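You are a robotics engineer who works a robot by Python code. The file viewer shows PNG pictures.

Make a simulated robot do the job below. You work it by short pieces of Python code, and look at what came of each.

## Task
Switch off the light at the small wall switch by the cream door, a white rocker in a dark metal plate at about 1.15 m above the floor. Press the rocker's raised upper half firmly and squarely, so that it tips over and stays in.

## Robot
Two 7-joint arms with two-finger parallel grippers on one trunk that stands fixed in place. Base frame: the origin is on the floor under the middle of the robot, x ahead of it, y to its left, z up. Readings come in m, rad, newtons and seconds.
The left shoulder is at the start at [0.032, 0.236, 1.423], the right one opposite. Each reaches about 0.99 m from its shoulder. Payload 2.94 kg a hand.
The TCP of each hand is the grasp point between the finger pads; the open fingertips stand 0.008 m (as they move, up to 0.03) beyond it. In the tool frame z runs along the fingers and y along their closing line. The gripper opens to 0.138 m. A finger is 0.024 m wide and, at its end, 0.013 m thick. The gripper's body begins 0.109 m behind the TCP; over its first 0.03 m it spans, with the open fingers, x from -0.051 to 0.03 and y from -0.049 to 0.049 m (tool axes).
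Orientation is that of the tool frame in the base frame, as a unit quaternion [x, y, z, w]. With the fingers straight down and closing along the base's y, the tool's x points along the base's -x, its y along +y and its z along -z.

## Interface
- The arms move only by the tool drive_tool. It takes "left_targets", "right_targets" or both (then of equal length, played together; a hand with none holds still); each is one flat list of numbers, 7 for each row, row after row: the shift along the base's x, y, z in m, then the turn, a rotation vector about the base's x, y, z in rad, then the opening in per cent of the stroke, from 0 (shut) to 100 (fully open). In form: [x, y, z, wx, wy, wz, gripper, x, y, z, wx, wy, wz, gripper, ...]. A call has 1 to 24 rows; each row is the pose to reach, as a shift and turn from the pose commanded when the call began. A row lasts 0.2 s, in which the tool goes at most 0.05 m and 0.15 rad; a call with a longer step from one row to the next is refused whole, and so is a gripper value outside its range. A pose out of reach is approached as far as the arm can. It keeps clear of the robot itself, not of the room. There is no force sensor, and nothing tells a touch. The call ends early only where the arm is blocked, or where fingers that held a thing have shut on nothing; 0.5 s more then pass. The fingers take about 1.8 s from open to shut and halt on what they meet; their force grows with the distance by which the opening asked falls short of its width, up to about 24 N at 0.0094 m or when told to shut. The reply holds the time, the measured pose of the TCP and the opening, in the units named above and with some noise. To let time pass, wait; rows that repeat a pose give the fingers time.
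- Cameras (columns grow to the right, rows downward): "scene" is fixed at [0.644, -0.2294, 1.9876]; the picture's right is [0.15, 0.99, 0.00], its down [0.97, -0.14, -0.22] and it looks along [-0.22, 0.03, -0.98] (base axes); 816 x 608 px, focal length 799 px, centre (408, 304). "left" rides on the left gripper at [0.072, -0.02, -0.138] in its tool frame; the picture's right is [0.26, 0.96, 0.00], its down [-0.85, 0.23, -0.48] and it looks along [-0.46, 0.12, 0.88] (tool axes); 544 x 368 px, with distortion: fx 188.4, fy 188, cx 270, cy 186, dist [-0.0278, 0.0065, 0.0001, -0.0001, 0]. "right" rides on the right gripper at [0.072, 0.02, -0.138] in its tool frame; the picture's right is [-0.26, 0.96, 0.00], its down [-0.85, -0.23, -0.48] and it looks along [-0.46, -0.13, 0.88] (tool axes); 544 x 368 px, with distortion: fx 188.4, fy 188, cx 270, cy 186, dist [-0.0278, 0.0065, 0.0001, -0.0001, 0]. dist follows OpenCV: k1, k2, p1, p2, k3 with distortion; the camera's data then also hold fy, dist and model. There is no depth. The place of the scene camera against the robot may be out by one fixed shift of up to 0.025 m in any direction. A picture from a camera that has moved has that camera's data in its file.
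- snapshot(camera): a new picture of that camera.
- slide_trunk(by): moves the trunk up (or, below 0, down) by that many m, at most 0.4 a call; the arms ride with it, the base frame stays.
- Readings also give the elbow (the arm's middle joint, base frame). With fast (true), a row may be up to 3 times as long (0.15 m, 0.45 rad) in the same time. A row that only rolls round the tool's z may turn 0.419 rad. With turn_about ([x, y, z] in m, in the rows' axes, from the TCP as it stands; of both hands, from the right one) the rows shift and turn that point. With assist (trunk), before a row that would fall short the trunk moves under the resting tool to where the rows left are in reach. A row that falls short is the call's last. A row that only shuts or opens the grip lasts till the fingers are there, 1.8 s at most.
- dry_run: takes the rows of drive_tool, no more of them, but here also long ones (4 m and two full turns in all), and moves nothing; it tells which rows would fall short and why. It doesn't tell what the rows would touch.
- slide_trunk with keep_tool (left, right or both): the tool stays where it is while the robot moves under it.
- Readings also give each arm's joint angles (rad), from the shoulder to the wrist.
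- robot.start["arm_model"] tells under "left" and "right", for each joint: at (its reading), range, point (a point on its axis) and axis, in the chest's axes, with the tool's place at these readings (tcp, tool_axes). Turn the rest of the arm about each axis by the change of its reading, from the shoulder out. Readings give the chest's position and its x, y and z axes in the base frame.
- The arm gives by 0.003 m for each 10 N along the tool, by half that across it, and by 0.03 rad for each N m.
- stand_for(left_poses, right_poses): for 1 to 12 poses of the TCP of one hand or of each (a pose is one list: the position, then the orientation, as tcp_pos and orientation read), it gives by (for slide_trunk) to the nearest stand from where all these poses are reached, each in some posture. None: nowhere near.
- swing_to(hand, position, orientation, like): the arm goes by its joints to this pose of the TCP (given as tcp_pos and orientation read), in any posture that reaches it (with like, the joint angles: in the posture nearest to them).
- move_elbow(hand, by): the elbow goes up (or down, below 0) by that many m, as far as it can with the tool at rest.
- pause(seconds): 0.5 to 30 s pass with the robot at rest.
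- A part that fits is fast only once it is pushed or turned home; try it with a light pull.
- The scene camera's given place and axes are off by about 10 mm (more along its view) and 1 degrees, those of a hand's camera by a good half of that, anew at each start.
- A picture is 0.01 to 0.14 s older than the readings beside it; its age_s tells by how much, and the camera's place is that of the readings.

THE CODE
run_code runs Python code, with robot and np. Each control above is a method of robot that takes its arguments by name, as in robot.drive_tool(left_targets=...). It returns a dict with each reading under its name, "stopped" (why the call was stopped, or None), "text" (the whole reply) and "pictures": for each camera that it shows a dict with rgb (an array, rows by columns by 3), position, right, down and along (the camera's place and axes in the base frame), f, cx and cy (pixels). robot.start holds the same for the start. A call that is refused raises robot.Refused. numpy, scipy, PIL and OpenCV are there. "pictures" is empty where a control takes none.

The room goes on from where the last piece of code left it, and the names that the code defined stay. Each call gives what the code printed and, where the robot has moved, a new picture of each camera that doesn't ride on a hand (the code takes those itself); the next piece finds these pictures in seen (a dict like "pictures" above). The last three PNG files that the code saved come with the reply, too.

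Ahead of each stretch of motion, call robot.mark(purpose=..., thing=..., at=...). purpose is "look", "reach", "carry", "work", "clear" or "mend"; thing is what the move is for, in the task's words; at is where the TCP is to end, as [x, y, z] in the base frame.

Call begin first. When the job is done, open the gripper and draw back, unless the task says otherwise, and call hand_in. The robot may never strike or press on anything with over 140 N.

Request:
begin()

```text
The code runs in /workdir/runs/start0.
time_s: 0.0
left_tcp_pos: [0.4257, 0.0762, 1.406]
left_orientation: [-0.001, 1.0, 0.0, 0.002]
left_grip_width: 0.138
left_joint angles: [2.754, 0.852, -2.154, 1.946, 2.669, -1.203, 0.998]
left_elbow: [0.1762, 0.3148, 1.7631]
right_tcp_pos: [0.4759, -0.441, 1.4036]
right_orientation: [0.001, 1.0, 0.0, 0.0]
right_grip_width: 0.1379
right_joint angles: [1.901, 0.012, 1.422, 1.845, 1.196, 2.011, 1.536]
right_elbow: [0.3951, -0.129, 1.5038]
trunk travel left (down, up): [-0.554, 0.18]
chest position: [0.0038, 0.0007, 1.3832]
chest axes: [[1.0, 0.0, -0.0093], [0.0, 1.0, 0.0001], [0.0093, -0.0001, 1.0]]
at 0 s; pictures: scene
```

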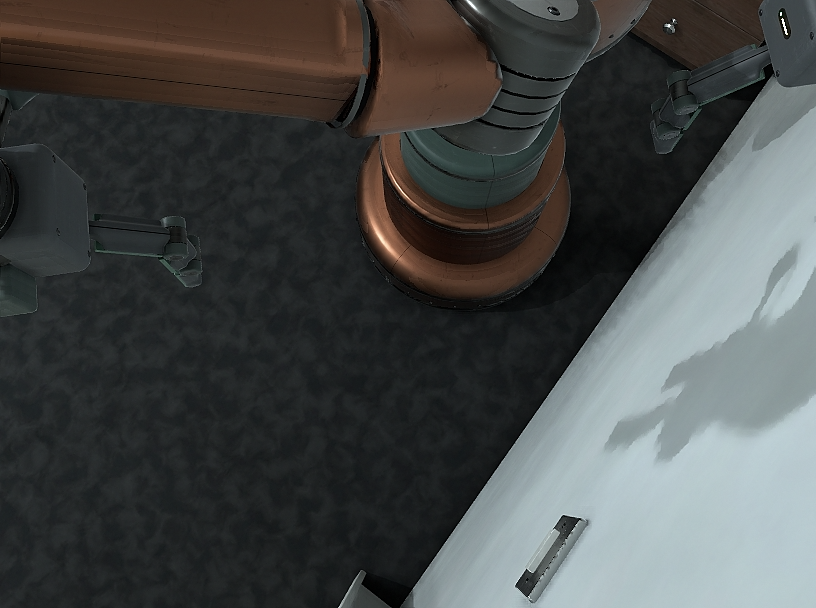

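```python
from PIL import Image
import json
print(robot.start.keys())
p=robot.start['pictures']['scene']
print({k:v for k,v in p.items() if k!='rgb'})
im=Image.fromarray(p['rgb']); im.crop((490,490,620,608)).resize((1040,944),Image.BICUBIC).save('sw.png')
for c in ['left','right']:
    r=robot.snapshot(camera=c)
    q=r['pictures'][c]
    print({k:v for k,v in q.items() if k!='rgb'})
    Image.fromarray(q['rgb']).resize((1088,736),Image.BICUBIC).save(c+'.png')
    globals()['p0_'+c]=q
print(robot.start['arm_model'])
```

```text
dict_keys(['stopped', 'text', 'time_s', 'left_tcp_pos', 'left_orientation', 'left_grip_width', 'left_joint angles', 'left_elbow', 'right_tcp_pos', 'right_orientation', 'right_grip_width', 'right_joint angles', 'right_elbow', 'trunk travel left (down, up)', 'chest position', 'chest axes', 'pictures', 'arm_model'])
{'position': array([ 0.644 , -0.2294,  1.9876]), 'right': array([0.1452, 0.9894, 0.    ]), 'down': array([ 0.9654, -0.1417, -0.219 ]), 'along': array([-0.2167,  0.0318, -0.9757]), 'f': 798.8, 'cx': 408.0, 'cy': 304.0, 'age_s': 0.093}
{'position': array([0.3532, 0.056 , 1.5448]), 'right': array([-0.2622,  0.965 , -0.0023]), 'down': array([0.8476, 0.2315, 0.4775]), 'along': array([ 0.4612,  0.1233, -0.8786]), 'f': 188.4, 'cx': 270.0, 'cy': 186.0, 'fy': 188.0, 'dist': array([-0.0278,  0.0065,  0.0001, -0.0001,  0.    ]), 'model': 'radial', 'age_s': 0.087}
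{'position': array([ 0.4043, -0.422 ,  1.5403]), 'right': array([ 2.628e-01,  9.649e-01, -8.000e-04]), 'down': array([ 0.8487, -0.2307,  0.4759]), 'along': array([ 0.4591, -0.1258, -0.8795]), 'f': 188.4, 'cx': 270.0, 'cy': 186.0, 'fy': 188.0, 'dist': array([-0.0278,  0.0065,  0.0001, -0.0001,  0.    ]), 'model': 'radial', 'age_s': 0.087}
{'left': {'at': [2.75413, 0.85102, -2.15443, 1.94622, 2.66931, -1.20253, 0.99798], 'range': [[-1.15192, 2.96706], [-0.40143, 2.56563], [-2.56563, 2.56563], [0.03491, 2.51327], [-2.86234, 2.86234], [-2.00713, 2.00713], [-3.00197, 3.00197]], 'point': [[0.0196, 0.175, 0.0001], [0.0279, 0.2365, 0.0403], [0.064, 0.2665, 0.1424], [0.1697, 0.3132, 0.3797], [0.2435, 0.2258, 0.3671], [0.4184, 0.0771, 0.2846], [0.419, 0.0771, 0.2296]], 'axis': [[0.0001, -0.9554, -0.2955], [-0.926, -0.1116, 0.3607], [-0.3216, -0.2671, -0.9084], [0.6637, 0.6206, -0.4175], [-0.5103, 0.7838, 0.3538], [-0.8399, -0.5427, -0.009], [-0.0112, 0.0007, 0.9999]], 'slides': [False, False, False, False, False, False, False], 'tcp': [0.4213, 0.077, 0.0276], 'tool_axes': [[-0.9999, -0.0008, -0.0112], [-0.0008, 1.0, -0.0007], [0.0112, -0.0007, -0.9999]]}, 'right': {'at': [1.90084, 0.01204, 1.42157, 1.84499, 1.19468, 2.00992, 1.53554], 'range': [[-1.15192, 2.96706], [-0.40143, 2.56563], [-2.56563, 2.56563], [0.03491, 2.51327], [-2.86234, 2.86234], [-2.00713, 2.00713], [-3.00197, 3.00197]], 'point': [[0.0196, -0.1748, 0.0002], [0.0403, -0.2402, 0.0278], [0.1422, -0.1994, 0.0517], [0.3868, -0.1308, 0.1235], [0.4123, -0.2269, 0.1813], [0.4692, -0.4418, 0.2818], [0.4697, -0.4418, 0.2268]], 'axis': [[-0.0001, -0.9553, 0.2956], [0.3243, -0.2796, -0.9037], [0.907, 0.3632, 0.2131], [0.3607, -0.4086, -0.8384], [-0.0363, -0.9044, 0.4251], [0.9993, -0.0358, 0.0092], [0.0092, -0.0002, -1.0]],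 'slides': [False, False, False, False, False, False, False], 'tcp': [0.4715, -0.4419, 0.0248], 'tool_axes': [[-1.0, 0.0006, -0.0092], [0.0006, 1.0, -0.0002], [0.0092, -0.0002, -1.0]]}}
at 0 s; pictures: sw.png, left.png, right.png
```

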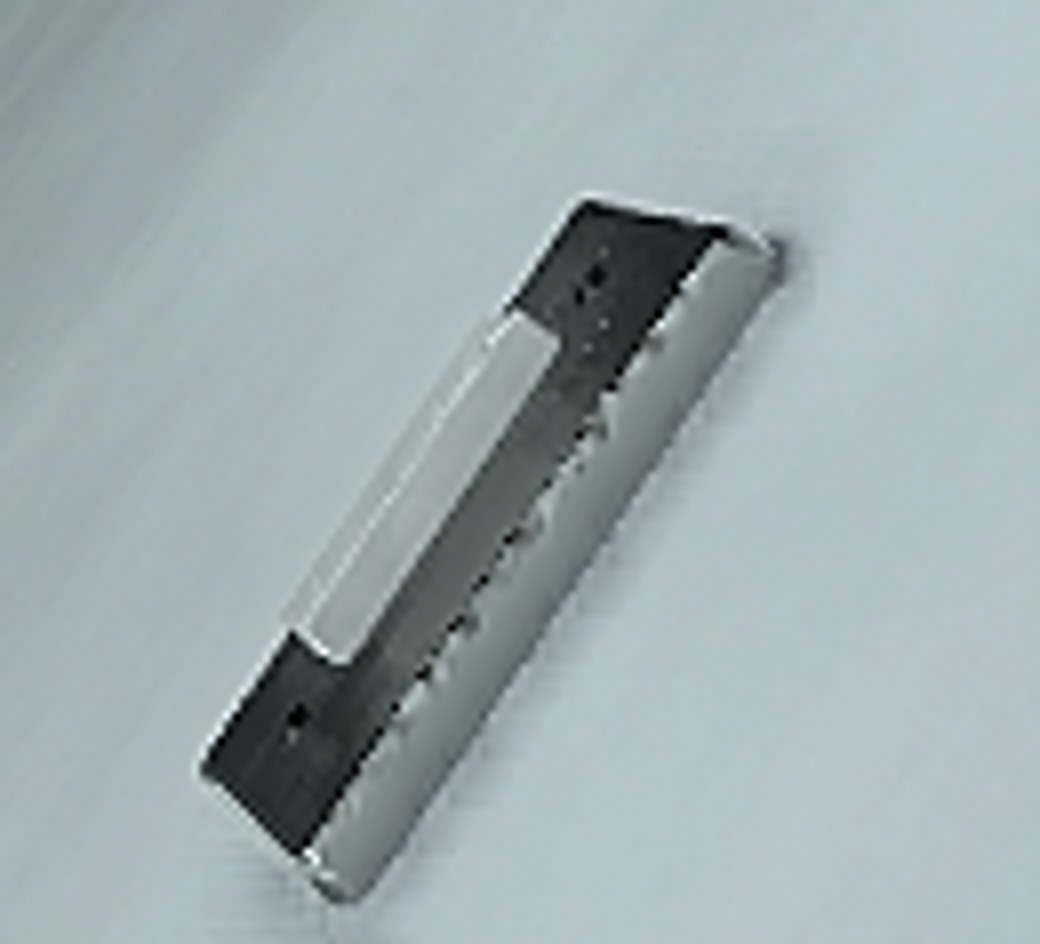

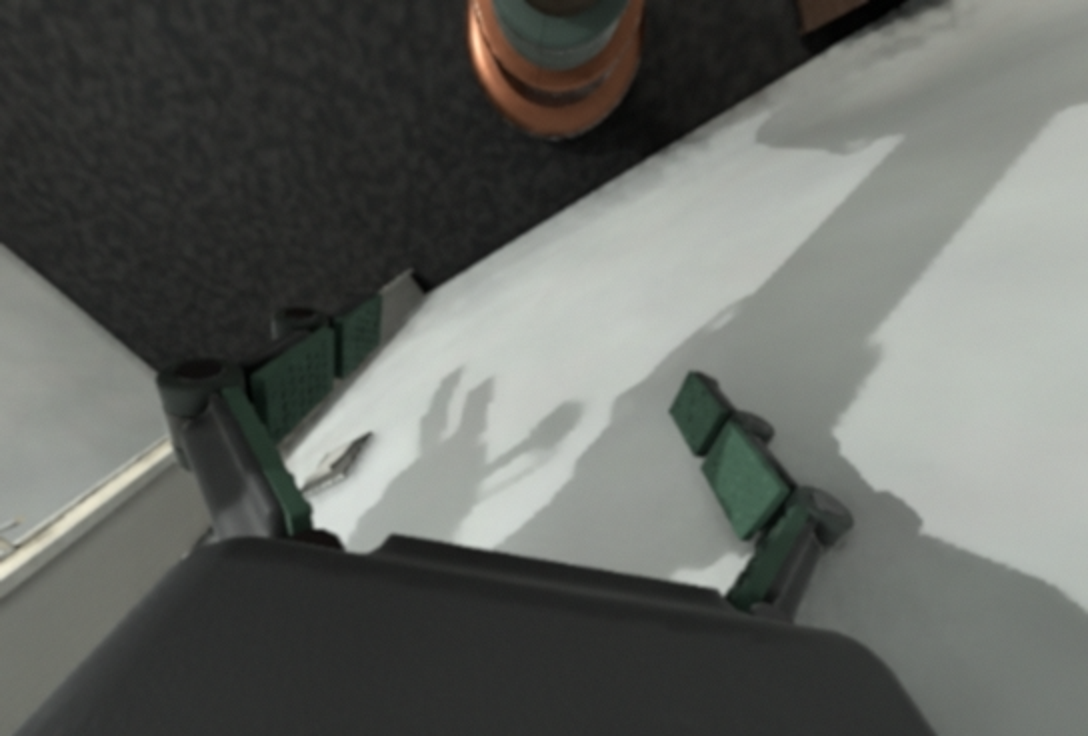

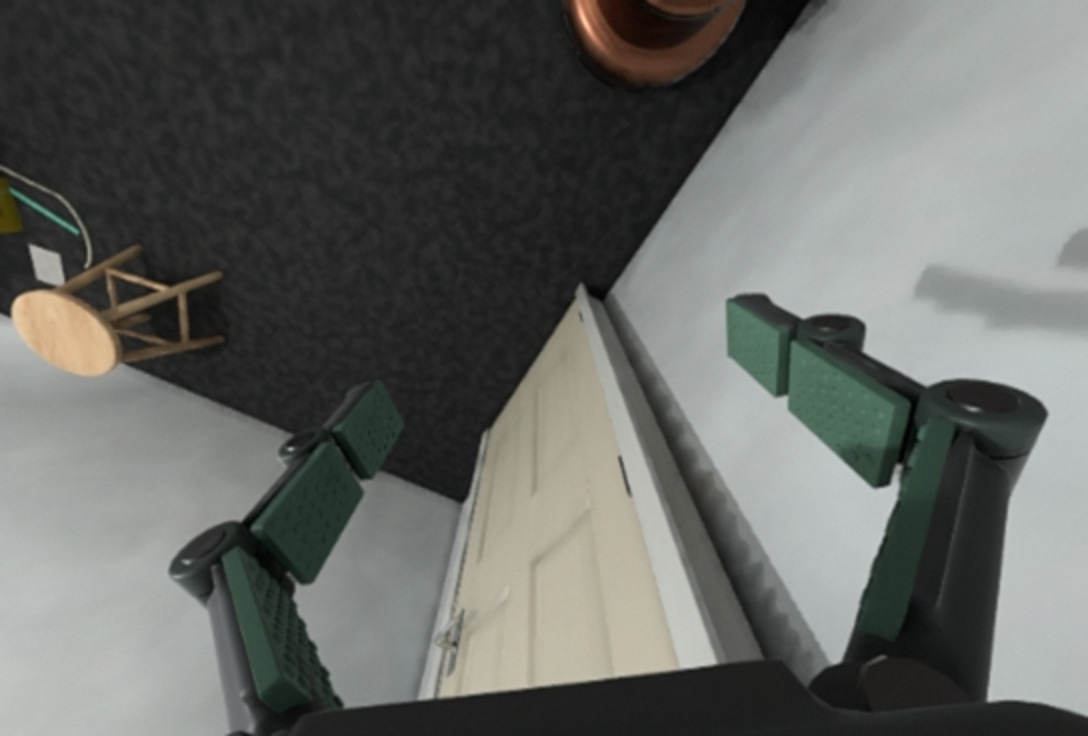

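```python
import cv2
def ray(p,u,v):
    if 'dist' in p:
        K=np.array([[p['f'],0,p['cx']],[0,p['fy'],p['cy']],[0,0,1]])
        x,y=cv2.undistortPoints(np.array([[[u,v]]],float),K,np.array(p['dist']))[0,0]
    else:
        x=(u-p['cx'])/p['f']; y=(v-p['cy'])/p['f']
    d=np.array(p['along'])+x*np.array(p['right'])+y*np.array(p['down'])
    return np.array(p['position']),d/np.linalg.norm(d)
def onz(p,u,v,z):
    o,d=ray(p,u,v); return o+d*(z-o[2])/d[2]
def proj(p,X):
    d=np.array(X)-p['position']; z=d@p['along']; x=d@p['right']/z; y=d@p['down']/z
    if 'dist' in p:
        k1,k2,p1,p2,k3=p['dist']; r2=x*x+y*y; s=1+k1*r2+k2*r2*r2
        return np.array([p['f']*(x*s+2*p1*x*y+p2*(r2+2*x*x))+p['cx'],p['fy']*(y*s+p1*(r2+2*y*y)+2*p2*x*y)+p['cy']])
    return np.array([p['f']*x+p['cx'],p['f']*y+p['cy']])
def tri(rs):
    A=np.zeros((3,3));b=np.zeros(3)
    for o,d in rs:
        M=np.eye(3)-np.outer(d,d);A+=M;b+=M@o
    X=np.linalg.solve(A,b)
    return X,[np.linalg.norm(np.cross(X-o,d)) for o,d in rs]
np.set_printoptions(precision=4,suppress=True)
ps=robot.start['pictures']['scene']
for uv in [(413,590),(500,465),(600,322),(700,182),(760,95)]: print('scene',onz(ps,*uv,0))
for uv in [(430,290),(600,190),(810,62)]: print('L',onz(p0_left,uv[0]/2,uv[1]/2,0))
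for uv in [(607,292),(700,160),(808,2)]: print('R',onz(p0_right,uv[0]/2,uv[1]/2,0))
print(tri([ray(ps,543,550),ray(p0_left,335/2,463/2)]))
for uv in [(563,515),(515,586),(581,519),(528,597),(588,522),(533,603)]: print(onz(ps,*uv,1.11),onz(ps,*uv,1.19))
Image.fromarray(p0_left['rgb']).crop((135,200,205,260)).resize((1050,900),Image.BICUBIC).save('l.png')
```

```text
scene [ 0.8889 -0.2534  0.    ]
scene [ 0.6335 -0.001   0.    ]
scene [0.3196 0.3106 0.    ]
scene [-0.0122  0.6462  0.    ]
scene [-0.2332  0.8632  0.    ]
L [ 0.9075 -0.2743  0.    ]
L [0.3615 0.2856 0.    ]
L [-0.1862  0.8221  0.    ]
R [ 0.9145 -0.2723  0.    ]
R [0.5212 0.1411 0.    ]
R [0.1692 0.4985 0.    ]
(array([ 0.7259, -0.1082,  1.1934]), [np.float64(0.003398280104661583), np.float64(0.0033982801046616375)])
[ 0.7005 -0.0712  1.11  ] [ 0.6953 -0.0856  1.19  ]
[ 0.7636 -0.1341  1.11  ] [ 0.7527 -0.1428  1.19  ]
[ 0.7073 -0.053   1.11  ] [ 0.7015 -0.0691  1.19  ]
[ 0.7763 -0.1226  1.11  ] [ 0.7643 -0.1324  1.19  ]
[ 0.7114 -0.0463  1.11  ] [ 0.7052 -0.063   1.19  ]
[ 0.7829 -0.1186  1.11  ] [ 0.7702 -0.1287  1.19  ]
at 0 s; pictures: l.png
```

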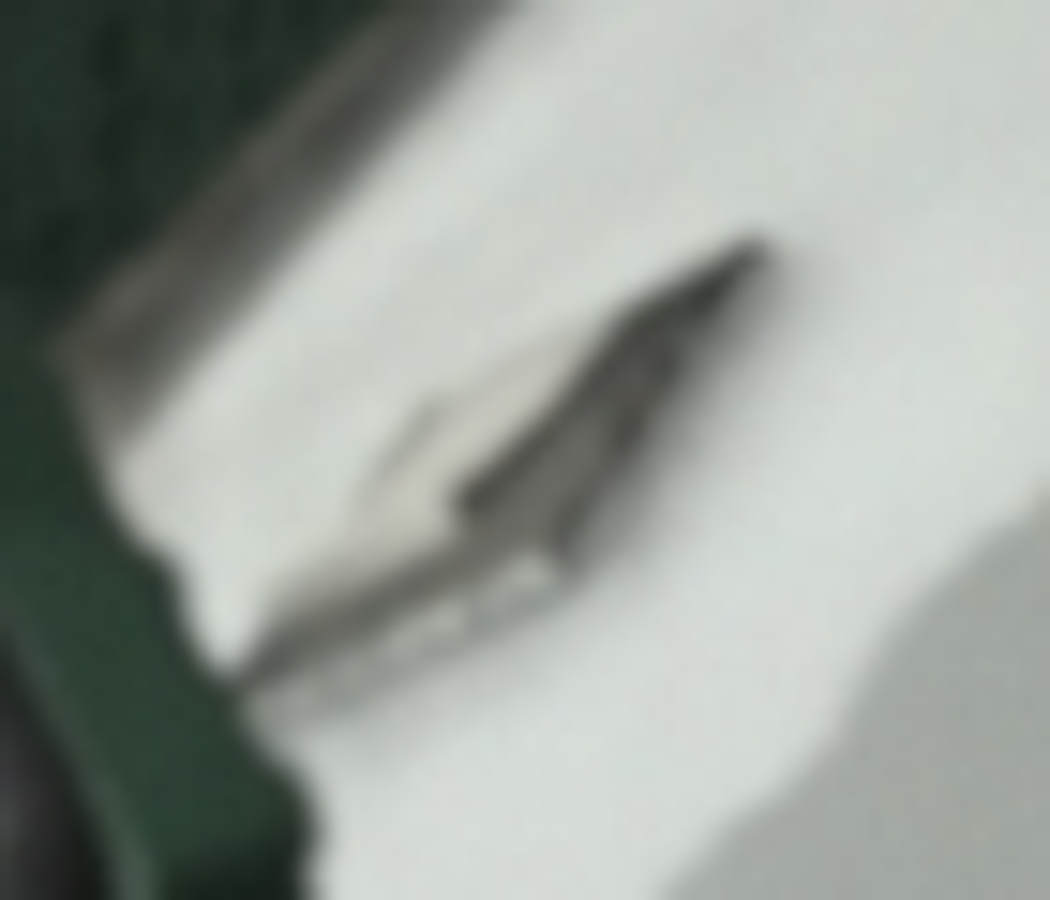

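```python
from scipy.spatial.transform import Rotation as Rot
# wall direction from the floor line
for nm,p,uvs in [('s',ps,[(413,590),(500,465),(600,322),(700,182),(760,95)]),('L',p0_left,[(215,145),(300,95),(405,31)]),('R',p0_right,[(303.5,146),(350,80),(404,1)])]:
    P=np.array([onz(p,*uv,0)[:2] for uv in uvs]); c=P.mean(0); nn=np.linalg.svd(P-c)[2][1]; nn*=np.sign(nn[0]); print(nm,nn,nn@c,np.degrees(np.arctan2(nn[1],nn[0])))
a=np.radians(44.7); n=np.array([np.cos(a),np.sin(a),0]); t=np.array([-n[1],n[0],0]); up=np.array([0,0,1.])
R1=Rot.from_matrix(np.column_stack([-up,t,n]))
S=np.array([0.73,-0.103,1.165])
P1=S-0.15*n
P0=np.array(robot.start['right_tcp_pos']); R0=Rot.from_quat(robot.start['right_orientation'])
rv=(R1*R0.inv()).as_rotvec(); print(P1,rv,np.linalg.norm(rv))
N=18
def ease(s): return 0.5*s+0.5*(3*s*s-2*s**3)
rows=[]
for i in range(1,N+1):
    s=ease(i/N); rows+=list((P1-P0)*s)+list(rv*s)+[max(0,100*(1-i/12))]
print(robot.dry_run(right_targets=rows)['text'])
print(robot.dry_run(right_targets=rows+list(S-P0)+list(rv)+[0])['text'])
print(robot.stand_for(right_poses=[list(P1)+list(R1.as_quat()),list(S)+list(R1.as_quat())])['text'])
```

```text
s [0.7061 0.7082] 0.4472043499491758 45.08476104569865
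L [0.708  0.7062] 0.4517096469054779 44.923976276834075
R [0.7191 0.6949] 0.46976889745322714 44.021848995745415
[ 0.6234 -0.2085  1.165 ] [ 0.6085 -1.4841  0.6114] 1.7166169251225445
right hand would fall short: row 14, 15, 16, 17, 18 (row 14: joint 3, 6 at its end (1 is at the shoulder); short by 0.019 m and 0.087 rad; another posture of the arm reaches the last pose; with assist the robot looks for a place from which the rows are in reach)
right hand would fall short: row 14, 15, 16, 17, 18, 19 (row 14: joint 3, 6 at its end (1 is at the shoulder); short by 0.019 m and 0.087 rad; another posture of the arm reaches the last pose; with assist the robot looks for a place from which the rows are in reach)
by: 0.0
at 0 s; pictures: scene
```

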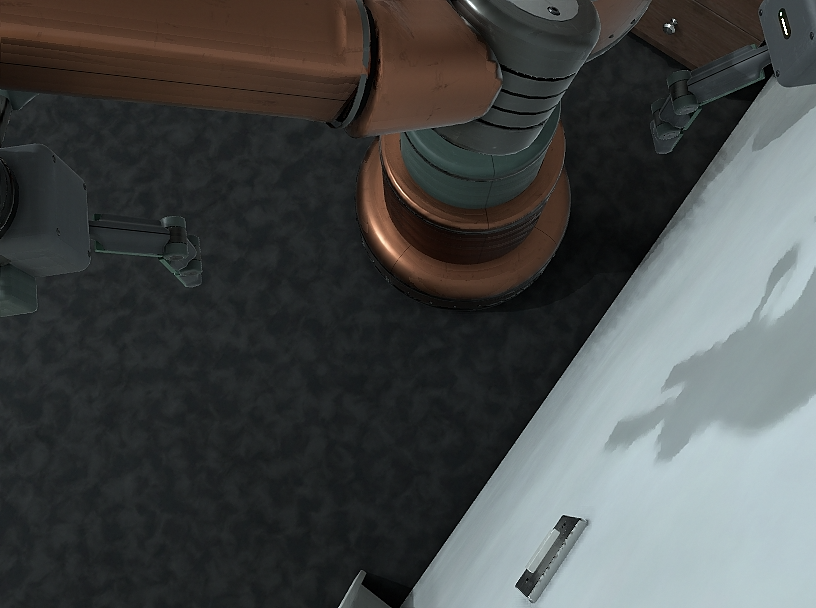

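```python
from scipy.optimize import least_squares
M=robot.start['arm_model']['right']
C0=np.array(robot.start['chest position']); CA=np.array(robot.start['chest axes']).T
rng=np.array(M['range'])
def fk(q,M=M):
    R=np.eye(3);T=np.zeros(3);pts=[]
    for i in range(7):
        p=np.array(M['point'][i]);ax=np.array(M['axis'][i]);ax=ax/np.linalg.norm(ax)
        pts.append(R@p+T)
        Ri=Rot.from_rotvec(ax*(q[i]-M['at'][i])).as_matrix()
        T=R@(p-Ri@p)+T;R=R@Ri
    pts.append(R@np.array(M['tcp'])+T)
    return np.array(pts)@CA.T+C0, CA@R@np.array(M['tool_axes']).T
q0=np.array(robot.start['right_joint angles'])
print(fk(q0))
def ik(P,R,qi,qref=None,w=0.002):
    qref=qi if qref is None else qref
    def f(q):
        pts,Rq=fk(q)
        return np.r_[pts[-1]-P,0.3*(Rot.from_matrix(Rq)*R.inv()).as_rotvec(),w*(q-qref)]
    r=least_squares(f,np.clip(qi,rng[:,0]+.021,rng[:,1]-.021),bounds=(rng[:,0]+.02,rng[:,1]-.02))
    return r.x,np.linalg.norm(r.fun[:6])
rs=np.random.RandomState(0)
for roll in [0,90,180,-90]:
    Rr=R1*Rot.from_euler('z',roll,degrees=True); sols=[]
    for k in range(14):
        q,e=ik(P1,Rr,q0 if k==0 else rs.uniform(rng[:,0],rng[:,1]),q0)
        if e<2e-3 and all(np.linalg.norm(q-s)>0.2 for s in sols): sols.append(q)
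    for q in sols: print(roll,q,round(np.linalg.norm(q-q0),2),'elbow',fk(q)[0][3])
```

```text
(array([[ 0.0234, -0.1741,  1.3832],
       [ 0.0444, -0.2395,  1.4106],
       [ 0.1465, -0.1987,  1.4336],
       [ 0.3917, -0.1301,  1.5031],
       [ 0.4178, -0.2262,  1.5606],
       [ 0.4757, -0.4411,  1.6606],
       [ 0.4757, -0.441 ,  1.6056],
       [ 0.4759, -0.4408,  1.4036]]), array([[-1.0001,  0.0003,  0.0011],
       [ 0.0003,  1.    ,  0.0013],
       [-0.0011,  0.0013, -1.0001]]))
0 [ 0.49    1.2251 -0.6979  1.8083 -2.8423 -0.2378 -2.2081] 6.58 elbow [ 0.1678 -0.5808  1.2762]
0 [ 0.1942  0.9329 -0.3492  2.0482  1.5997 -0.2164 -0.6303] 4.09 elbow [ 0.1143 -0.5388  1.162 ]
0 [ 0.2319  0.9654 -0.5848  1.8465 -0.0398  0.1901  0.9495] 3.59 elbow [ 0.1223 -0.5415  1.1689]
90 [ 0.2023  0.1782  0.3116  1.6483 -1.6326  1.0535 -2.7848] 5.64 elbow [ 0.129  -0.3198  1.0289]
90 [ 0.2027  0.9515 -0.3662  2.0476  1.6214 -0.1968  0.9307] 3.53 elbow [ 0.1161 -0.5426  1.1678]
90 [ 0.2978  1.0976 -0.6476  2.0318  1.0935  0.0812  1.5011] 3.44 elbow [ 0.1331 -0.5665  1.214 ]
90 [ 0.5653  1.2581 -0.824   1.7659 -2.6011 -0.299  -0.8467] 5.82 elbow [ 0.178  -0.5819  1.2934]
180 [ 0.2718  1.0669 -0.4709  2.0426  1.873  -0.088   2.334 ] 3.59 elbow [ 0.1299 -0.5634  1.2065]
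180 [ 0.2112  0.149   0.3432  1.6489 -1.659   1.0861 -1.2174] 4.55 elbow [ 0.1319 -0.3097  1.0278]
180 [ 0.3867  1.1863 -0.7389  2.0566  1.473   0.1456  2.7737] 3.67 elbow [ 0.1476 -0.5785  1.2495]
180 [ 0.6786  1.2946 -1.0094  1.7304 -2.3606 -0.3828  0.5279] 5.33 elbow [ 0.1918 -0.5815  1.3163]
-90 [ 0.776   1.3157 -1.1619  1.7138 -2.2178 -0.4486  1.9916] 5.25 elbow [ 0.2028 -0.5797  1.3339]
-90 [ 0.2346  0.083   0.4169  1.652  -1.7187  1.1602  0.3435] 3.8 elbow [ 0.1391 -0.2867  1.0267]
-90 [ 0.1916  0.927  -0.3443  2.0485  1.5912 -0.2223 -2.1966] 5.1 elbow [ 0.1137 -0.5376  1.1602]
at 0 s; pictures: none, as the robot has not moved
```

```python
def mkrows(Pa,Ra,Pb,Rb,N,g0=100,g1=0,gN=12,rv=None):
    rv=(Rb*Ra.inv()).as_rotvec() if rv is None else rv; rows=[]
    for i in range(1,N+1):
        s=ease(i/N); rows+=list((Pb-Pa)*s)+list(rv*s)+[g0+(g1-g0)*min(1,i/gN)]
    return [float(x) for x in rows]
for roll in [0,45,90,135,180,-135,-90,-45]:
    Rr=R1*Rot.from_euler('z',roll,degrees=True)
    print(roll,round((Rr*R0.inv()).magnitude(),2),robot.dry_run(right_targets=mkrows(P0,R0,P1,Rr,23)+list(S-P0)+list((Rr*R0.inv()).as_rotvec())+[0])['text'])
for roll,qi in [(0,[0.2319,0.9654,-0.5848,1.8465,-0.0398,0.1901,0.9495]),(0,[0.2,0.5,0,1.8,-1,0.6,1.6]),(180,[0.2718,1.0669,-0.4709,2.0426,1.873,-0.088,2.334])]:
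    q1,e=ik(P1,R1*Rot.from_euler('z',roll,degrees=True),np.array(qi)); print(roll,q1,e)
    for s in np.linspace(0,1,11):
        pts,R=fk(q0+(q1-q0)*s); u=(P1-P0)/np.linalg.norm(P1-P0)
        print(round(s,1),pts[-1],'wall',round(0.452-pts[-1]@n,3),'minarm',round((0.452-pts[:-1]@n).min(),3),'dev',round(np.linalg.norm(np.cross(pts[-1]-P0,u)),3),R[:,2],pts[3])
```

```text
0 1.72 right hand would fall short: row 17, 18, 19, 20, 21, 22, 23, 24 (row 17: joint 3, 6 at its end (1 is at the shoulder); short by 0.003 m and 0.017 rad; another posture of the arm reaches the last pose; with assist the robot looks for a place from which the rows are in reach)
45 1.57 right hand would fall short: row 17, 18, 19, 20, 21, 22, 23, 24 (row 17: joint 3, 6 at its end (1 is at the shoulder); short by 0.005 m and 0.017 rad; another posture of the arm reaches the last pose; with assist the robot looks for a place from which the rows are in reach)
90 1.72 right hand would fall short: row 17, 18, 19, 20, 21, 22, 23, 24 (row 17: joint 3, 6 at its end (1 is at the shoulder); short by 0.007 m and 0.035 rad; another posture of the arm reaches the last pose; with assist the robot looks for a place from which the rows are in reach)
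135 2.1 right hand would fall short: row 17, 18, 19, 20, 21, 22, 23, 24 (row 17: joint 3, 6 at its end (1 is at the shoulder); short by 0.015 m and 0.087 rad; another posture of the arm reaches the last pose; with assist the robot looks for a place from which the rows are in reach)
180 2.6 right hand would fall short: row 16, 17, 18, 19, 20, 21, 22, 23, 24 (row 16: joint 3, 6 at its end (1 is at the shoulder); short by 0.017 m and 0.122 rad; another posture of the arm reaches the last pose; with assist the robot looks for a place from which the rows are in reach)
-135 3.14 right hand would fall short: row 10, 11, 12, 13, 14, 15, 16, 17, 18, 19, 20, 21, 22, 23, 24 (row 10: joint 3, 4 at its end (1 is at the shoulder); short by 0.019 m and 0.175 rad; another posture of the arm reaches the last pose; with assist the robot looks for a place from which the rows are in reach)
-90 2.59 right hand would fall short: row 11, 12, 13, 14, 15, 16, 17, 18, 19, 20, 21, 22, 23, 24 (row 11: joint 2, 4 at its end (1 is at the shoulder); short by 0.013 m and 0.087 rad; another posture of the arm reaches the last pose; with assist the robot looks for a place from which the rows are in reach)
-45 2.09 right hand would fall short: row 18, 19, 20, 21, 22, 23, 24 (row 18: joint 3, 5, 6 at its end (1 is at the shoulder); short by 0.014 m and 0.087 rad; another posture of the arm reaches the last pose; with assist the robot looks for a place from which the rows are in reach)
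0 [ 0.2318  0.9654 -0.5848  1.8467 -0.0398  0.1898  0.9496] 1.152193110363429e-08
0.0 [ 0.4759 -0.4408  1.4036] wall 0.424 minarm 0.265 dev 0.0 [ 0.0011  0.0013 -1.0001] [ 0.3917 -0.1301  1.5031]
0.1 [ 0.3968 -0.5526  1.4189] wall 0.559 minarm 0.285 dev 0.078 [-0.2328 -0.3024 -0.9244] [ 0.4122 -0.1789  1.4595]
0.2 [ 0.3086 -0.6209  1.4773] wall 0.669 minarm 0.313 dev 0.112 [-0.5232 -0.5051 -0.6866] [ 0.4209 -0.2281  1.4121]
0.3 [ 0.2414 -0.6348  1.569 ] wall 0.727 minarm 0.35 dev 0.114 [-0.7702 -0.5585 -0.3082] [ 0.4175 -0.2766  1.3632]
0.4 [ 0.2213 -0.5951  1.6698] wall 0.713 minarm 0.394 dev 0.135 [-0.8804 -0.453   0.1408] [ 0.4021 -0.3237  1.3153]
0.5 [ 0.2604 -0.5142  1.7472] wall 0.629 minarm 0.424 dev 0.202 [-0.8001 -0.2194  0.5584] [ 0.3754 -0.3686  1.2708]
0.6 [ 0.3514 -0.413   1.7691] wall 0.493 minarm 0.41 dev 0.276 [-0.5362  0.0812  0.8403] [ 0.3383 -0.4107  1.2318]
0.7 [ 0.4689 -0.3152  1.7146] wall 0.34 minarm 0.372 dev 0.311 [-0.1541  0.376   0.9138] [ 0.2924 -0.4494  1.2005]
0.8 [ 0.5761 -0.2414  1.5811] wall 0.212 minarm 0.333 dev 0.281 [0.2442 0.6    0.7619] [ 0.2395 -0.4844  1.1787]
0.9 [ 0.6362 -0.2047  1.3867] wall 0.144 minarm 0.325 dev 0.174 [0.5559 0.7126 0.428 ] [ 0.1819 -0.5152  1.1678]
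1.0 [ 0.6234 -0.2085  1.165 ] wall 0.156 minarm 0.358 dev 0.0 [0.7109 0.7034 0.    ] [ 0.1223 -0.5415  1.1689]
0 [ 0.1551  0.6338 -0.1674  1.667  -1.1065  0.552   1.7915] 1.0473802116077636e-05
0.0 [ 0.4759 -0.4408  1.4036] wall 0.424 minarm 0.265 dev 0.0 [ 0.0011  0.0013 -1.0001] [ 0.3917 -0.1301  1.5031]
0.1 [ 0.3861 -0.5297  1.3974] wall 0.55 minarm 0.278 dev 0.09 [-0.344  -0.2251 -0.9117] [ 0.4114 -0.1688  1.4518]
0.2 [ 0.2943 -0.5794  1.439 ] wall 0.65 minarm 0.3 dev 0.138 [-0.6858 -0.3334 -0.6471] [ 0.4196 -0.208   1.3971]
0.3 [ 0.2305 -0.5831  1.5164] wall 0.698 minarm 0.33 dev 0.153 [-0.9202 -0.3016 -0.25  ] [ 0.4162 -0.247   1.3413]
0.4 [ 0.2171 -0.5439  1.6042] wall 0.68 minarm 0.368 dev 0.163 [-0.9712 -0.1432  0.1911] [ 0.4009 -0.285   1.2864]
0.5 [ 0.2614 -0.4738  1.6706] wall 0.599 minarm 0.402 dev 0.196 [-0.817   0.0971  0.5685] [ 0.3742 -0.3215  1.2346]
0.6 [ 0.3522 -0.3905  1.6869] wall 0.476 minarm 0.431 dev 0.238 [-0.4974  0.3574  0.7906] [ 0.3369 -0.3558  1.1879]
0.7 [ 0.4637 -0.312   1.6364] wall 0.342 minarm 0.41 dev 0.256 [-0.0977  0.577   0.811 ] [ 0.2902 -0.3874  1.1482]
0.8 [ 0.5636 -0.2523  1.5198] wall 0.229 minarm 0.371 dev 0.225 [0.2824 0.7132 0.6417] [ 0.2355 -0.416   1.1171]
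0.9 [ 0.6229 -0.2181  1.3537] wall 0.163 minarm 0.35 dev 0.137 [0.5639 0.7511 0.3436] [ 0.1746 -0.4412  1.0962]
1.0 [ 0.6234 -0.2085  1.165 ] wall 0.156 minarm 0.358 dev 0.0 [0.7109 0.7034 0.    ] [ 0.1098 -0.4627  1.0864]
180 [ 0.2719  1.0672 -0.4712  2.0427  1.8731 -0.0878  2.3342] 7.56650655022321e-08
0.0 [ 0.4759 -0.4408  1.4036] wall 0.424 minarm 0.265 dev 0.0 [ 0.0011  0.0013 -1.0001] [ 0.3917 -0.1301  1.5031]
0.1 [ 0.4362 -0.5662  1.4246] wall 0.54 minarm 0.287 dev 0.075 [-0.051  -0.3519 -0.9347] [ 0.4124 -0.1823  1.4619]
0.2 [ 0.3821 -0.6606  1.485 ] wall 0.645 minarm 0.318 dev 0.1 [-0.1897 -0.6674 -0.7202] [ 0.4209 -0.235   1.4169]
0.3 [ 0.3375 -0.7066  1.5784] wall 0.709 minarm 0.357 dev 0.068 [-0.3435 -0.8677 -0.3595] [ 0.4171 -0.287   1.3707]
0.4 [ 0.3271 -0.696   1.6842] wall 0.709 minarm 0.404 dev 0.022 [-0.4235 -0.901   0.0946] [ 0.4011 -0.3374  1.3259]
0.5 [ 0.3664 -0.6327  1.7696] wall 0.637 minarm 0.434 dev 0.133 [-0.36   -0.7581  0.5438] [ 0.3738 -0.3851  1.2851]
0.6 [ 0.4523 -0.5326  1.7991] wall 0.505 minarm 0.394 dev 0.242 [-0.137  -0.4745  0.8696] [ 0.3366 -0.4296  1.2504]
0.7 [ 0.5606 -0.4191  1.7462] wall 0.348 minarm 0.359 dev 0.307 [ 0.1926 -0.1176  0.9743] [ 0.2913 -0.4701  1.2239]
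0.8 [ 0.6515 -0.3167  1.6051] wall 0.212 minarm 0.32 dev 0.294 [0.5205 0.2348 0.8211] [ 0.24   -0.5061  1.2071]
0.9 [ 0.6824 -0.2438  1.3967] wall 0.138 minarm 0.316 dev 0.189 [0.7227 0.5194 0.4561] [ 0.1853 -0.5374  1.2011]
1.0 [ 0.6234 -0.2085  1.165 ] wall 0.156 minarm 0.358 dev 0.0 [0.7109 0.7034 0.    ] [ 0.1299 -0.5635  1.2066]
at 0 s; pictures: scene
```

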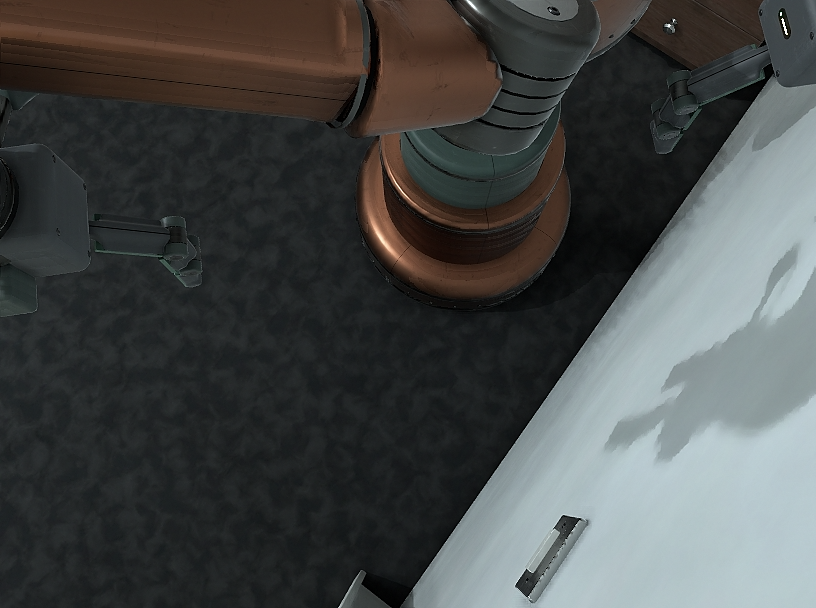

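```python
import time
t0=time.time()
def ikfix(P,R,qi,q3):
    def f(q):
        pts,Rq=fk(q)
        return np.r_[pts[-1]-P,0.3*(Rot.from_matrix(Rq)*R.inv()).as_rotvec(),0.1*(q[2]-q3)]
    r=least_squares(f,np.clip(qi,rng[:,0]+.021,rng[:,1]-.021),bounds=(rng[:,0]+.02,rng[:,1]-.02),max_nfev=40)
    return r.x,np.linalg.norm(r.fun)
def evalswing(q1,Pa=P0,qa=q0):
    T=np.array([fk(qa+(q1-qa)*s)[0] for s in np.linspace(0,1,21)]); tc=T[:,-1]; d=tc[-1]-Pa
    s=np.clip((tc-Pa)@d/(d@d),0,1); dev=np.linalg.norm(tc-Pa-s[:,None]*d,axis=1).max()
    return dict(dev=round(dev,3),L=round(np.linalg.norm(np.diff(tc,axis=0),axis=1).sum(),3),wall=round((0.452-tc@n).min(),3),arm=round((0.452-T[:,:-1]@n).min(),3),zmin=round(tc[:,2].min(),3))
cands=[]
for roll in [0,90,180,-90]:
  for br in [(-1.6,1.0),(1.6,-1.0)]:
    for q3 in [-0.6,-0.2,0.2,0.6,1.0]:
        Rr=R1*Rot.from_euler('z',roll,degrees=True)
        q7=(1.9 if br[0]<0 else -1.2)+np.radians(roll); q7=(q7+np.pi)%(2*np.pi)-np.pi
        q,e=ikfix(P1,Rr,np.array([0.2,0.5-q3,q3,1.8,br[0],br[1],q7]),q3)
        if e<2e-3:
            ev=evalswing(q); cands.append((roll,q,ev)); print(roll,q.round(2),{k:float(v) for k,v in ev.items()},fk(q)[0][3].round(2))
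print(time.time()-t0)
```

```text
0 [ 0.24  0.98 -0.6   1.87  0.05  0.17  0.86] {'dev': 0.415, 'L': 1.542, 'wall': 0.139, 'arm': 0.265, 'zmin': 1.165} [ 0.12 -0.54  1.17]
0 [ 0.16  0.66 -0.2   1.67 -1.06  0.52  1.76] {'dev': 0.353, 'L': 1.371, 'wall': 0.151, 'arm': 0.265, 'zmin': 1.165} [ 0.11 -0.47  1.09]
0 [ 0.18  0.28  0.2   1.65 -1.53  0.94  1.93] {'dev': 0.292, 'L': 1.189, 'wall': 0.156, 'arm': 0.265, 'zmin': 1.165} [ 0.12 -0.36  1.04]
0 [ 0.31 -0.06  0.6   1.66 -1.86  1.33  1.87] {'dev': 0.252, 'L': 1.054, 'wall': 0.156, 'arm': 0.264, 'zmin': 1.165} [ 0.16 -0.23  1.03]
0 [ 0.52 -0.29  1.    1.69 -2.11  1.63  1.74] {'dev': 0.24, 'L': 0.992, 'wall': 0.156, 'arm': 0.259, 'zmin': 1.165} [ 0.21 -0.15  1.07]
0 [ 0.14  0.77 -0.2   2.04  1.52 -0.4  -0.64] {'dev': 0.385, 'L': 1.455, 'wall': 0.148, 'arm': 0.265, 'zmin': 1.165} [ 0.1  -0.5   1.12]
0 [ 0.16  0.23  0.2   2.04  1.31 -0.99 -0.77] {'dev': 0.32, 'L': 1.252, 'wall': 0.156, 'arm': 0.265, 'zmin': 1.165} [ 0.11 -0.34  1.03]
0 [ 0.36 -0.19  0.6   2.04  1.1  -1.47 -0.95] {'dev': 0.273, 'L': 1.113, 'wall': 0.155, 'arm': 0.262, 'zmin': 1.165} [ 0.17 -0.19  1.04]
90 [ 0.16  0.66 -0.2   1.67 -1.06  0.52 -2.95] {'dev': 0.353, 'L': 1.371, 'wall': 0.151, 'arm': 0.265, 'zmin': 1.165} [ 0.11 -0.47  1.09]
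90 [ 0.18  0.28  0.2   1.65 -1.53  0.94 -2.78] {'dev': 0.292, 'L': 1.189, 'wall': 0.156, 'arm': 0.265, 'zmin': 1.165} [ 0.12 -0.36  1.04]
90 [ 0.31 -0.06  0.6   1.66 -1.85  1.33 -2.84] {'dev': 0.252, 'L': 1.054, 'wall': 0.156, 'arm': 0.264, 'zmin': 1.165} [ 0.16 -0.23  1.03]
90 [ 0.52 -0.29  1.    1.69 -2.11  1.63 -2.97] {'dev': 0.24, 'L': 0.992, 'wall': 0.156, 'arm': 0.259, 'zmin': 1.165} [ 0.21 -0.15  1.07]
90 [ 0.14  0.77 -0.2   2.04  1.52 -0.4   0.93] {'dev': 0.385, 'L': 1.455, 'wall': 0.148, 'arm': 0.265, 'zmin': 1.165} [ 0.1  -0.5   1.12]
90 [ 0.16  0.23  0.2   2.04  1.31 -0.99  0.8 ] {'dev': 0.32, 'L': 1.252, 'wall': 0.156, 'arm': 0.265, 'zmin': 1.165} [ 0.11 -0.34  1.03]
90 [ 0.36 -0.19  0.6   2.04  1.1  -1.47  0.62] {'dev': 0.273, 'L': 1.114, 'wall': 0.155, 'arm': 0.262, 'zmin': 1.165} [ 0.17 -0.19  1.04]
180 [ 0.24  0.98 -0.6   1.87  0.05  0.18 -2.28] {'dev': 0.415, 'L': 1.542, 'wall': 0.139, 'arm': 0.265, 'zmin': 1.165} [ 0.12 -0.54  1.17]
180 [ 0.16  0.66 -0.2   1.67 -1.06  0.52 -1.38] {'dev': 0.353, 'L': 1.371, 'wall': 0.151, 'arm': 0.265, 'zmin': 1.165} [ 0.11 -0.47  1.09]
180 [ 0.18  0.28  0.2   1.65 -1.53  0.94 -1.21] {'dev': 0.292, 'L': 1.188, 'wall': 0.156, 'arm': 0.265, 'zmin': 1.165} [ 0.12 -0.36  1.04]
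180 [ 0.31 -0.06  0.6   1.66 -1.85  1.33 -1.27] {'dev': 0.252, 'L': 1.054, 'wall': 0.156, 'arm': 0.264, 'zmin': 1.165} [ 0.16 -0.23  1.03]
180 [ 0.52 -0.29  1.    1.69 -2.11  1.63 -1.4 ] {'dev': 0.24, 'L': 0.992, 'wall': 0.156, 'arm': 0.259, 'zmin': 1.165} [ 0.21 -0.15  1.07]
180 [ 0.14  0.77 -0.2   2.04  1.52 -0.4   2.5 ] {'dev': 0.385, 'L': 1.455, 'wall': 0.148, 'arm': 0.265, 'zmin': 1.165} [ 0.1  -0.5   1.12]
180 [ 0.16  0.23  0.2   2.04  1.31 -0.99  2.37] {'dev': 0.32, 'L': 1.252, 'wall': 0.156, 'arm': 0.265, 'zmin': 1.165} [ 0.11 -0.34  1.03]
180 [ 0.36 -0.19  0.6   2.04  1.1  -1.47  2.19] {'dev': 0.273, 'L': 1.114, 'wall': 0.155, 'arm': 0.262, 'zmin': 1.165} [ 0.17 -0.19  1.04]
-90 [ 0.24  0.98 -0.6   1.87  0.05  0.18 -0.71] {'dev': 0.415, 'L': 1.542, 'wall': 0.139, 'arm': 0.265, 'zmin': 1.165} [ 0.12 -0.54  1.17]
-90 [ 0.16  0.66 -0.2   1.67 -1.06  0.52  0.19] {'dev': 0.353, 'L': 1.371, 'wall': 0.151, 'arm': 0.265, 'zmin': 1.165} [ 0.11 -0.47  1.09]
-90 [ 0.18  0.28  0.2   1.65 -1.53  0.94  0.36] {'dev': 0.292, 'L': 1.188, 'wall': 0.156, 'arm': 0.265, 'zmin': 1.165} [ 0.12 -0.36  1.04]
-90 [ 0.31 -0.06  0.6   1.66 -1.85  1.33  0.3 ] {'dev': 0.252, 'L': 1.054, 'wall': 0.156, 'arm': 0.264, 'zmin': 1.165} [ 0.16 -0.23  1.03]
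-90 [ 0.52 -0.29  1.    1.69 -2.11  1.63  0.17] {'dev': 0.24, 'L': 0.992, 'wall': 0.156, 'arm': 0.259, 'zmin': 1.165} [ 0.21 -0.15  1.07]
-90 [ 0.14  0.77 -0.2   2.04  1.52 -0.4  -2.22] {'dev': 0.385, 'L': 1.455, 'wall': 0.148, 'arm': 0.265, 'zmin': 1.165} [ 0.1  -0.5   1.12]
-90 [ 0.16  0.23  0.2   2.04  1.31 -0.99 -2.35] {'dev': 0.32, 'L': 1.252, 'wall': 0.156, 'arm': 0.265, 'zmin': 1.165} [ 0.11 -0.34  1.03]
-90 [ 0.36 -0.19  0.6   2.04  1.1  -1.47 -2.52] {'dev': 0.273, 'L': 1.113, 'wall': 0.156, 'arm': 0.262, 'zmin': 1.165} [ 0.17 -0.19  1.04]
0.7790379524230957
at 0 s; pictures: none, as the robot has not moved
```

```python
def curved(dp,dr,N=22,Pb=P1,Rb=R1):
    rv=(Rb*R0.inv()).as_rotvec(); rows=[]
    for i in range(1,N+1):
        s=ease(i/N); b=4*s*(1-s)
        rows+=list((Pb-P0)*s+b*np.array(dp))+list((Rot.from_rotvec(b*np.array(dr))*Rot.from_rotvec(rv*s)).as_rotvec())+[max(0,100*(1-i/14))]
    return [float(x) for x in rows]
t0=time.time(); res=[]
tests=[]
for k in range(3):
    for sg in (1,-1):
        e=np.zeros(3);e[k]=sg
        tests+=[(0.1*e,0*e),(0*e,0.5*e)]
for dp,dr in tests:
    r=robot.dry_run(right_targets=curved(dp,dr)+list(S-P0)+list(rv)+[0]); print(dp,dr,r['text'][:170])
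print(r.keys(),time.time()-t0)
```

```text
[0.1 0.  0. ] [0. 0. 0.] right hand would fall short: row 19, 20, 21, 22, 23 (row 19: joint 3, 6 at its end (1 is at the shoulder); short by 0.011 m and 0.052 rad; another posture of the arm reac
[0. 0. 0.] [0.5 0.  0. ] right hand would fall short: row 13, 14, 15, 16, 17, 18, 19, 20, 21, 22, 23 (row 13: joint 3, 6 at its end (1 is at the shoulder); short by 0.005 m and 0.017 rad; another
[-0.1  0.   0. ] [-0.  0.  0.] right hand would fall short: row 10, 11, 12, 13, 14, 15, 16, 17, 18, 19, 20, 21, 22, 23 (row 10: joint 1, 3, 4 at its end (1 is at the shoulder); short by 0.014 m and 0.0
[-0.  0.  0.] [-0.5  0.   0. ] right hand would fall short: row 19, 20, 21, 22, 23 (row 19: joint 3, 6 at its end (1 is at the shoulder); short by 0.007 m and 0.052 rad; another posture of the arm reac
[0.  0.1 0. ] [0. 0. 0.] right hand would fall short: row 17, 18, 19, 20, 21, 22, 23 (row 17: joint 3, 5, 6 at its end (1 is at the shoulder); short by 0.003 m and 0.017 rad; another posture of t
[0. 0. 0.] [0.  0.5 0. ] right hand would fall short: row 19, 20, 21, 22, 23 (row 19: joint 3, 6 at its end (1 is at the shoulder); short by 0.009 m and 0.087 rad; another posture of the arm reac
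[ 0.  -0.1  0. ] [ 0. -0.  0.] right hand would fall short: row 17, 18, 19, 20, 21, 22, 23 (row 17: joint 3, 6 at its end (1 is at the shoulder); short by 0.016 m and 0.052 rad; another posture of the 
[ 0. -0.  0.] [ 0.  -0.5  0. ] right hand would fall short: row 12, 13, 14, 15, 16, 17, 18, 19, 20, 21, 22, 23 (row 12: joint 3, 6 at its end (1 is at the shoulder); short by 0.011 m and 0.052 rad; ano
[0.  0.  0.1] [0. 0. 0.] right hand would fall short: row 17, 18, 19, 20, 21, 22, 23 (row 17: joint 3, 6 at its end (1 is at the shoulder); short by 0.007 m and 0.035 rad; another posture of the 
[0. 0. 0.] [0.  0.  0.5] right hand would fall short: row 17, 18, 19, 20, 21, 22, 23 (row 17: joint 3, 6 at its end (1 is at the shoulder); short by 0.019 m and 0.105 rad; another posture of the 
[ 0.   0.  -0.1] [ 0.  0. -0.] right hand would fall short: row 16, 17, 18, 19, 20, 21, 22, 23 (row 16: joint 3, 6 at its end (1 is at the shoulder); short by 0.004 m and 0.035 rad; another posture of 
[ 0.  0. -0.] [ 0.   0.  -0.5] right hand would fall short: row 15, 16, 17, 18, 19, 20, 21, 22, 23 (row 15: joint 2, 3, 5 at its end (1 is at the shoulder); short by 0.015 m and 0.087 rad; another post
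dict_keys(['stopped', 'text', 'right hand would fall short', 'pictures']) 2.405568838119507
at 0 s; pictures: scene
```

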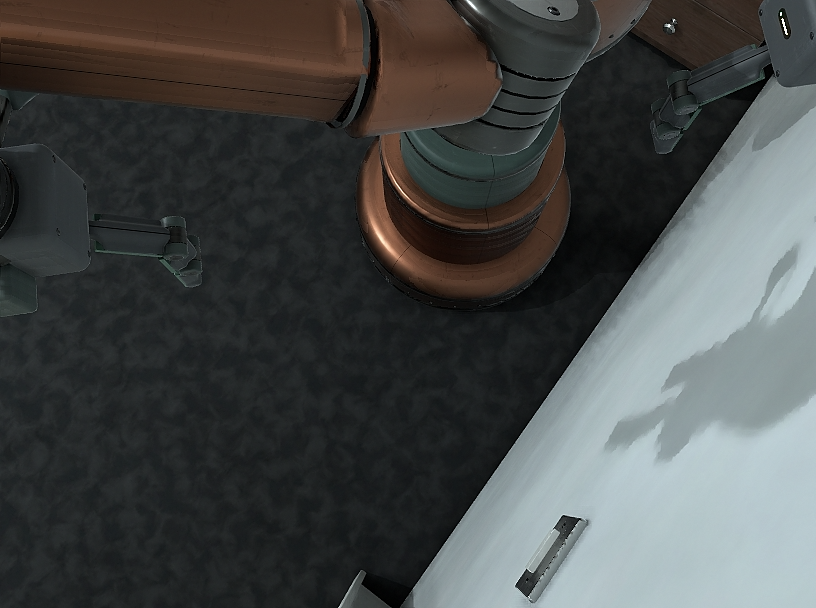

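```python
big=np.array([[-9,9]]*7,float)
def ikfree(P,R,qi,q3):
    def f(q):
        pts,Rq=fk(q)
        return np.r_[pts[-1]-P,0.3*(Rot.from_matrix(Rq)*R.inv()).as_rotvec(),0.1*(q[2]-q3)]
    r=least_squares(f,qi,max_nfev=40); return r.x,np.linalg.norm(r.fun)
qs=q0.copy()
for s in np.linspace(0,1,21):
    P=P0+(P1-P0)*s;R=Rot.from_rotvec(rv*s)*R0
    qs,e=ikfree(P,R,qs,1.4); q=qs.copy()
    if round(s*20)%3: continue
    print('s',round(s,2))
    for k,q3 in enumerate(np.arange(1.4,-0.81,-0.1)):
        q,e=ikfree(P,R,q,q3)
        if k%3==0: print('   ',q.round(2),'viol',[i+1 for i in range(7) if not rng[i,0]<q[i]<rng[i,1]],fk(q)[0][3].round(2))
```

```text
s 0.0
    [1.88 0.01 1.4  1.84 1.2  2.03 1.53] viol [6] [ 0.39 -0.13  1.5 ]
    [1.63 0.09 1.1  1.85 1.33 2.31 1.43] viol [6] [ 0.42 -0.18  1.42]
    [1.39 0.25 0.8  1.84 1.47 2.65 1.35] viol [6] [ 0.42 -0.26  1.36]
    [1.17 0.59 0.52 1.81 2.05 3.04 1.61] viol [6] [ 0.38 -0.39  1.32]
    [1.07 0.86 0.2  1.83 1.58 3.47 0.96] viol [6] [ 0.33 -0.48  1.33]
    [ 1.06  1.2  -0.1   1.82  1.77  3.85  0.89] viol [6] [ 0.26 -0.55  1.39]
    [ 1.17  1.42 -0.4   1.82  1.89  4.1   0.81] viol [6] [ 0.22 -0.57  1.45]
    [ 1.36  1.54 -0.7   1.83  1.96  4.25  0.75] viol [6] [ 0.19 -0.58  1.49]
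s 0.15
    [ 1.79 -0.06  1.4   2.05  1.47  2.12  1.44] viol [6] [ 0.4  -0.12  1.45]
    [1.51 0.03 1.1  2.04 1.62 2.43 1.43] viol [6] [ 0.41 -0.17  1.37]
    [1.21 0.27 0.8  2.01 2.04 2.81 1.63] viol [6] [ 0.4  -0.29  1.29]
    [1.   0.7  0.5  1.71 3.73 2.7  3.04] viol [5, 6, 7] [ 0.34 -0.44  1.28]
    [0.92 0.99 0.2  1.63 4.31 2.39 3.4 ] viol [5, 6, 7] [ 0.29 -0.52  1.32]
    [ 0.92  1.28 -0.1   1.61  4.63  2.09  3.49] viol [5, 6, 7] [ 0.23 -0.57  1.38]
    [ 1.01  1.48 -0.4   1.62  4.83  1.87  3.49] viol [5, 7] [ 0.19 -0.59  1.44]
    [ 1.19  1.6  -0.7   1.63  4.95  1.72  3.46] viol [5, 7] [ 0.17 -0.59  1.48]
s 0.3
    [ 1.62 -0.13  1.4   2.21  1.83  2.27  1.4 ] viol [6] [ 0.4  -0.11  1.39]
    [1.3  0.   1.1  2.18 2.14 2.58 1.61] viol [6] [ 0.4  -0.19  1.29]
    [0.99 0.35 0.8  1.98 3.25 2.69 2.54] viol [5, 6] [ 0.36 -0.34  1.22]
    [0.82 0.67 0.5  1.84 4.01 2.41 3.17] viol [5, 6, 7] [ 0.31 -0.45  1.23]
    [0.72 1.05 0.2  1.79 4.45 2.02 3.41] viol [5, 6, 7] [ 0.24 -0.55  1.29]
    [ 0.7   1.39 -0.1   1.78  4.74  1.65  3.45] viol [5, 7] [ 0.17 -0.6   1.38]
    [ 0.82  1.6  -0.4   1.79  4.91  1.42  3.43] viol [5, 7] [ 0.14 -0.6   1.44]
    [ 1.02  1.7  -0.7   1.81  5.    1.3   3.4 ] viol [5, 7] [ 0.13 -0.6   1.48]
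s 0.45
    [ 1.37 -0.18  1.4   2.28  2.4   2.41  1.57] viol [6] [ 0.39 -0.12  1.29]
    [1.05 0.   1.1  2.17 2.97 2.54 2.09] viol [5, 6] [ 0.37 -0.21  1.2 ]
    [0.81 0.27 0.8  2.03 3.65 2.41 2.72] viol [5, 6] [ 0.32 -0.33  1.16]
    [0.63 0.62 0.5  1.95 4.14 2.08 3.13] viol [5, 6, 7] [ 0.26 -0.45  1.17]
    [0.49 1.07 0.2  1.91 4.5  1.62 3.33] viol [5, 7] [ 0.19 -0.56  1.25]
    [ 0.47  1.46 -0.1   1.9   4.78  1.19  3.37] viol [5, 7] [ 0.13 -0.61  1.37]
    [ 0.6   1.67 -0.4   1.92  4.94  0.96  3.33] viol [5, 7] [ 0.11 -0.61  1.44]
    [ 0.82  1.76 -0.7   1.93  5.02  0.86  3.29] viol [5, 7] [ 0.1  -0.61  1.48]
s 0.6
    [ 1.12 -0.23  1.4   2.22  3.07  2.34  1.86] viol [5, 6] [ 0.35 -0.13  1.21]
    [ 0.86 -0.09  1.1   2.13  3.46  2.28  2.26] viol [5, 6] [ 0.32 -0.2   1.14]
    [0.64 0.15 0.8  2.06 3.84 2.1  2.65] viol [5, 6] [ 0.27 -0.3   1.1 ]
    [0.45 0.5  0.5  2.   4.18 1.76 2.96] viol [5] [ 0.21 -0.43  1.11]
    [0.32 0.96 0.2  1.97 4.47 1.29 3.16] viol [5, 7] [ 0.15 -0.55  1.2 ]
    [ 0.3   1.38 -0.1   1.96  4.71  0.85  3.23] viol [5, 7] [ 0.11 -0.61  1.33]
    [ 0.43  1.61 -0.4   1.97  4.88  0.59  3.19] viol [5, 7] [ 0.1  -0.62  1.41]
    [ 0.64  1.71 -0.7   1.99  4.99  0.47  3.14] viol [5, 7] [ 0.1  -0.61  1.45]
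s 0.75
    [ 0.94 -0.32  1.4   2.1   3.51  2.13  1.9 ] viol [5, 6] [ 0.3  -0.12  1.16]
    [ 0.71 -0.21  1.1   2.05  3.74  2.01  2.16] viol [5] [ 0.27 -0.17  1.1 ]
    [ 0.5  -0.01  0.8   2.    3.98  1.8   2.41] viol [5] [ 0.22 -0.25  1.06]
    [0.32 0.31 0.5  1.96 4.22 1.49 2.65] viol [5] [ 0.17 -0.37  1.06]
    [0.21 0.73 0.2  1.94 4.45 1.07 2.83] viol [5] [ 0.13 -0.5   1.12]
    [ 0.2   1.13 -0.1   1.93  4.67  0.65  2.92] viol [5] [ 0.11 -0.58  1.23]
    [ 0.3   1.39 -0.4   1.94  4.88  0.35  2.88] viol [5] [ 0.11 -0.61  1.32]
    [ 0.46  1.53 -0.7   1.97  5.16  0.16  2.68] viol [5] [ 0.12 -0.61  1.37]
s 0.9
    [ 0.83 -0.39  1.4   1.9   3.79  1.93  1.74] viol [5] [ 0.27 -0.1   1.13]
    [ 0.61 -0.3   1.1   1.87  3.97  1.78  1.91] viol [5] [ 0.23 -0.14  1.08]
    [ 0.42 -0.14  0.8   1.84  4.15  1.58  2.07] viol [5] [ 0.19 -0.21  1.05]
    [0.26 0.11 0.5  1.81 4.35 1.3  2.22] viol [5] [ 0.15 -0.3   1.03]
    [0.17 0.44 0.2  1.8  4.58 0.95 2.32] viol [5] [ 0.12 -0.41  1.06]
    [ 0.15  0.79 -0.1   1.8   4.86  0.57  2.32] viol [5] [ 0.1  -0.51  1.12]
    [ 0.2   1.05 -0.4   1.83  5.28  0.27  2.07] viol [5] [ 0.11 -0.56  1.2 ]
    [ 0.27  1.19 -0.64  2.    6.28  0.01  1.15] viol [5] [ 0.12 -0.58  1.24]
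at 0 s; pictures: none, as the robot has not moved
```

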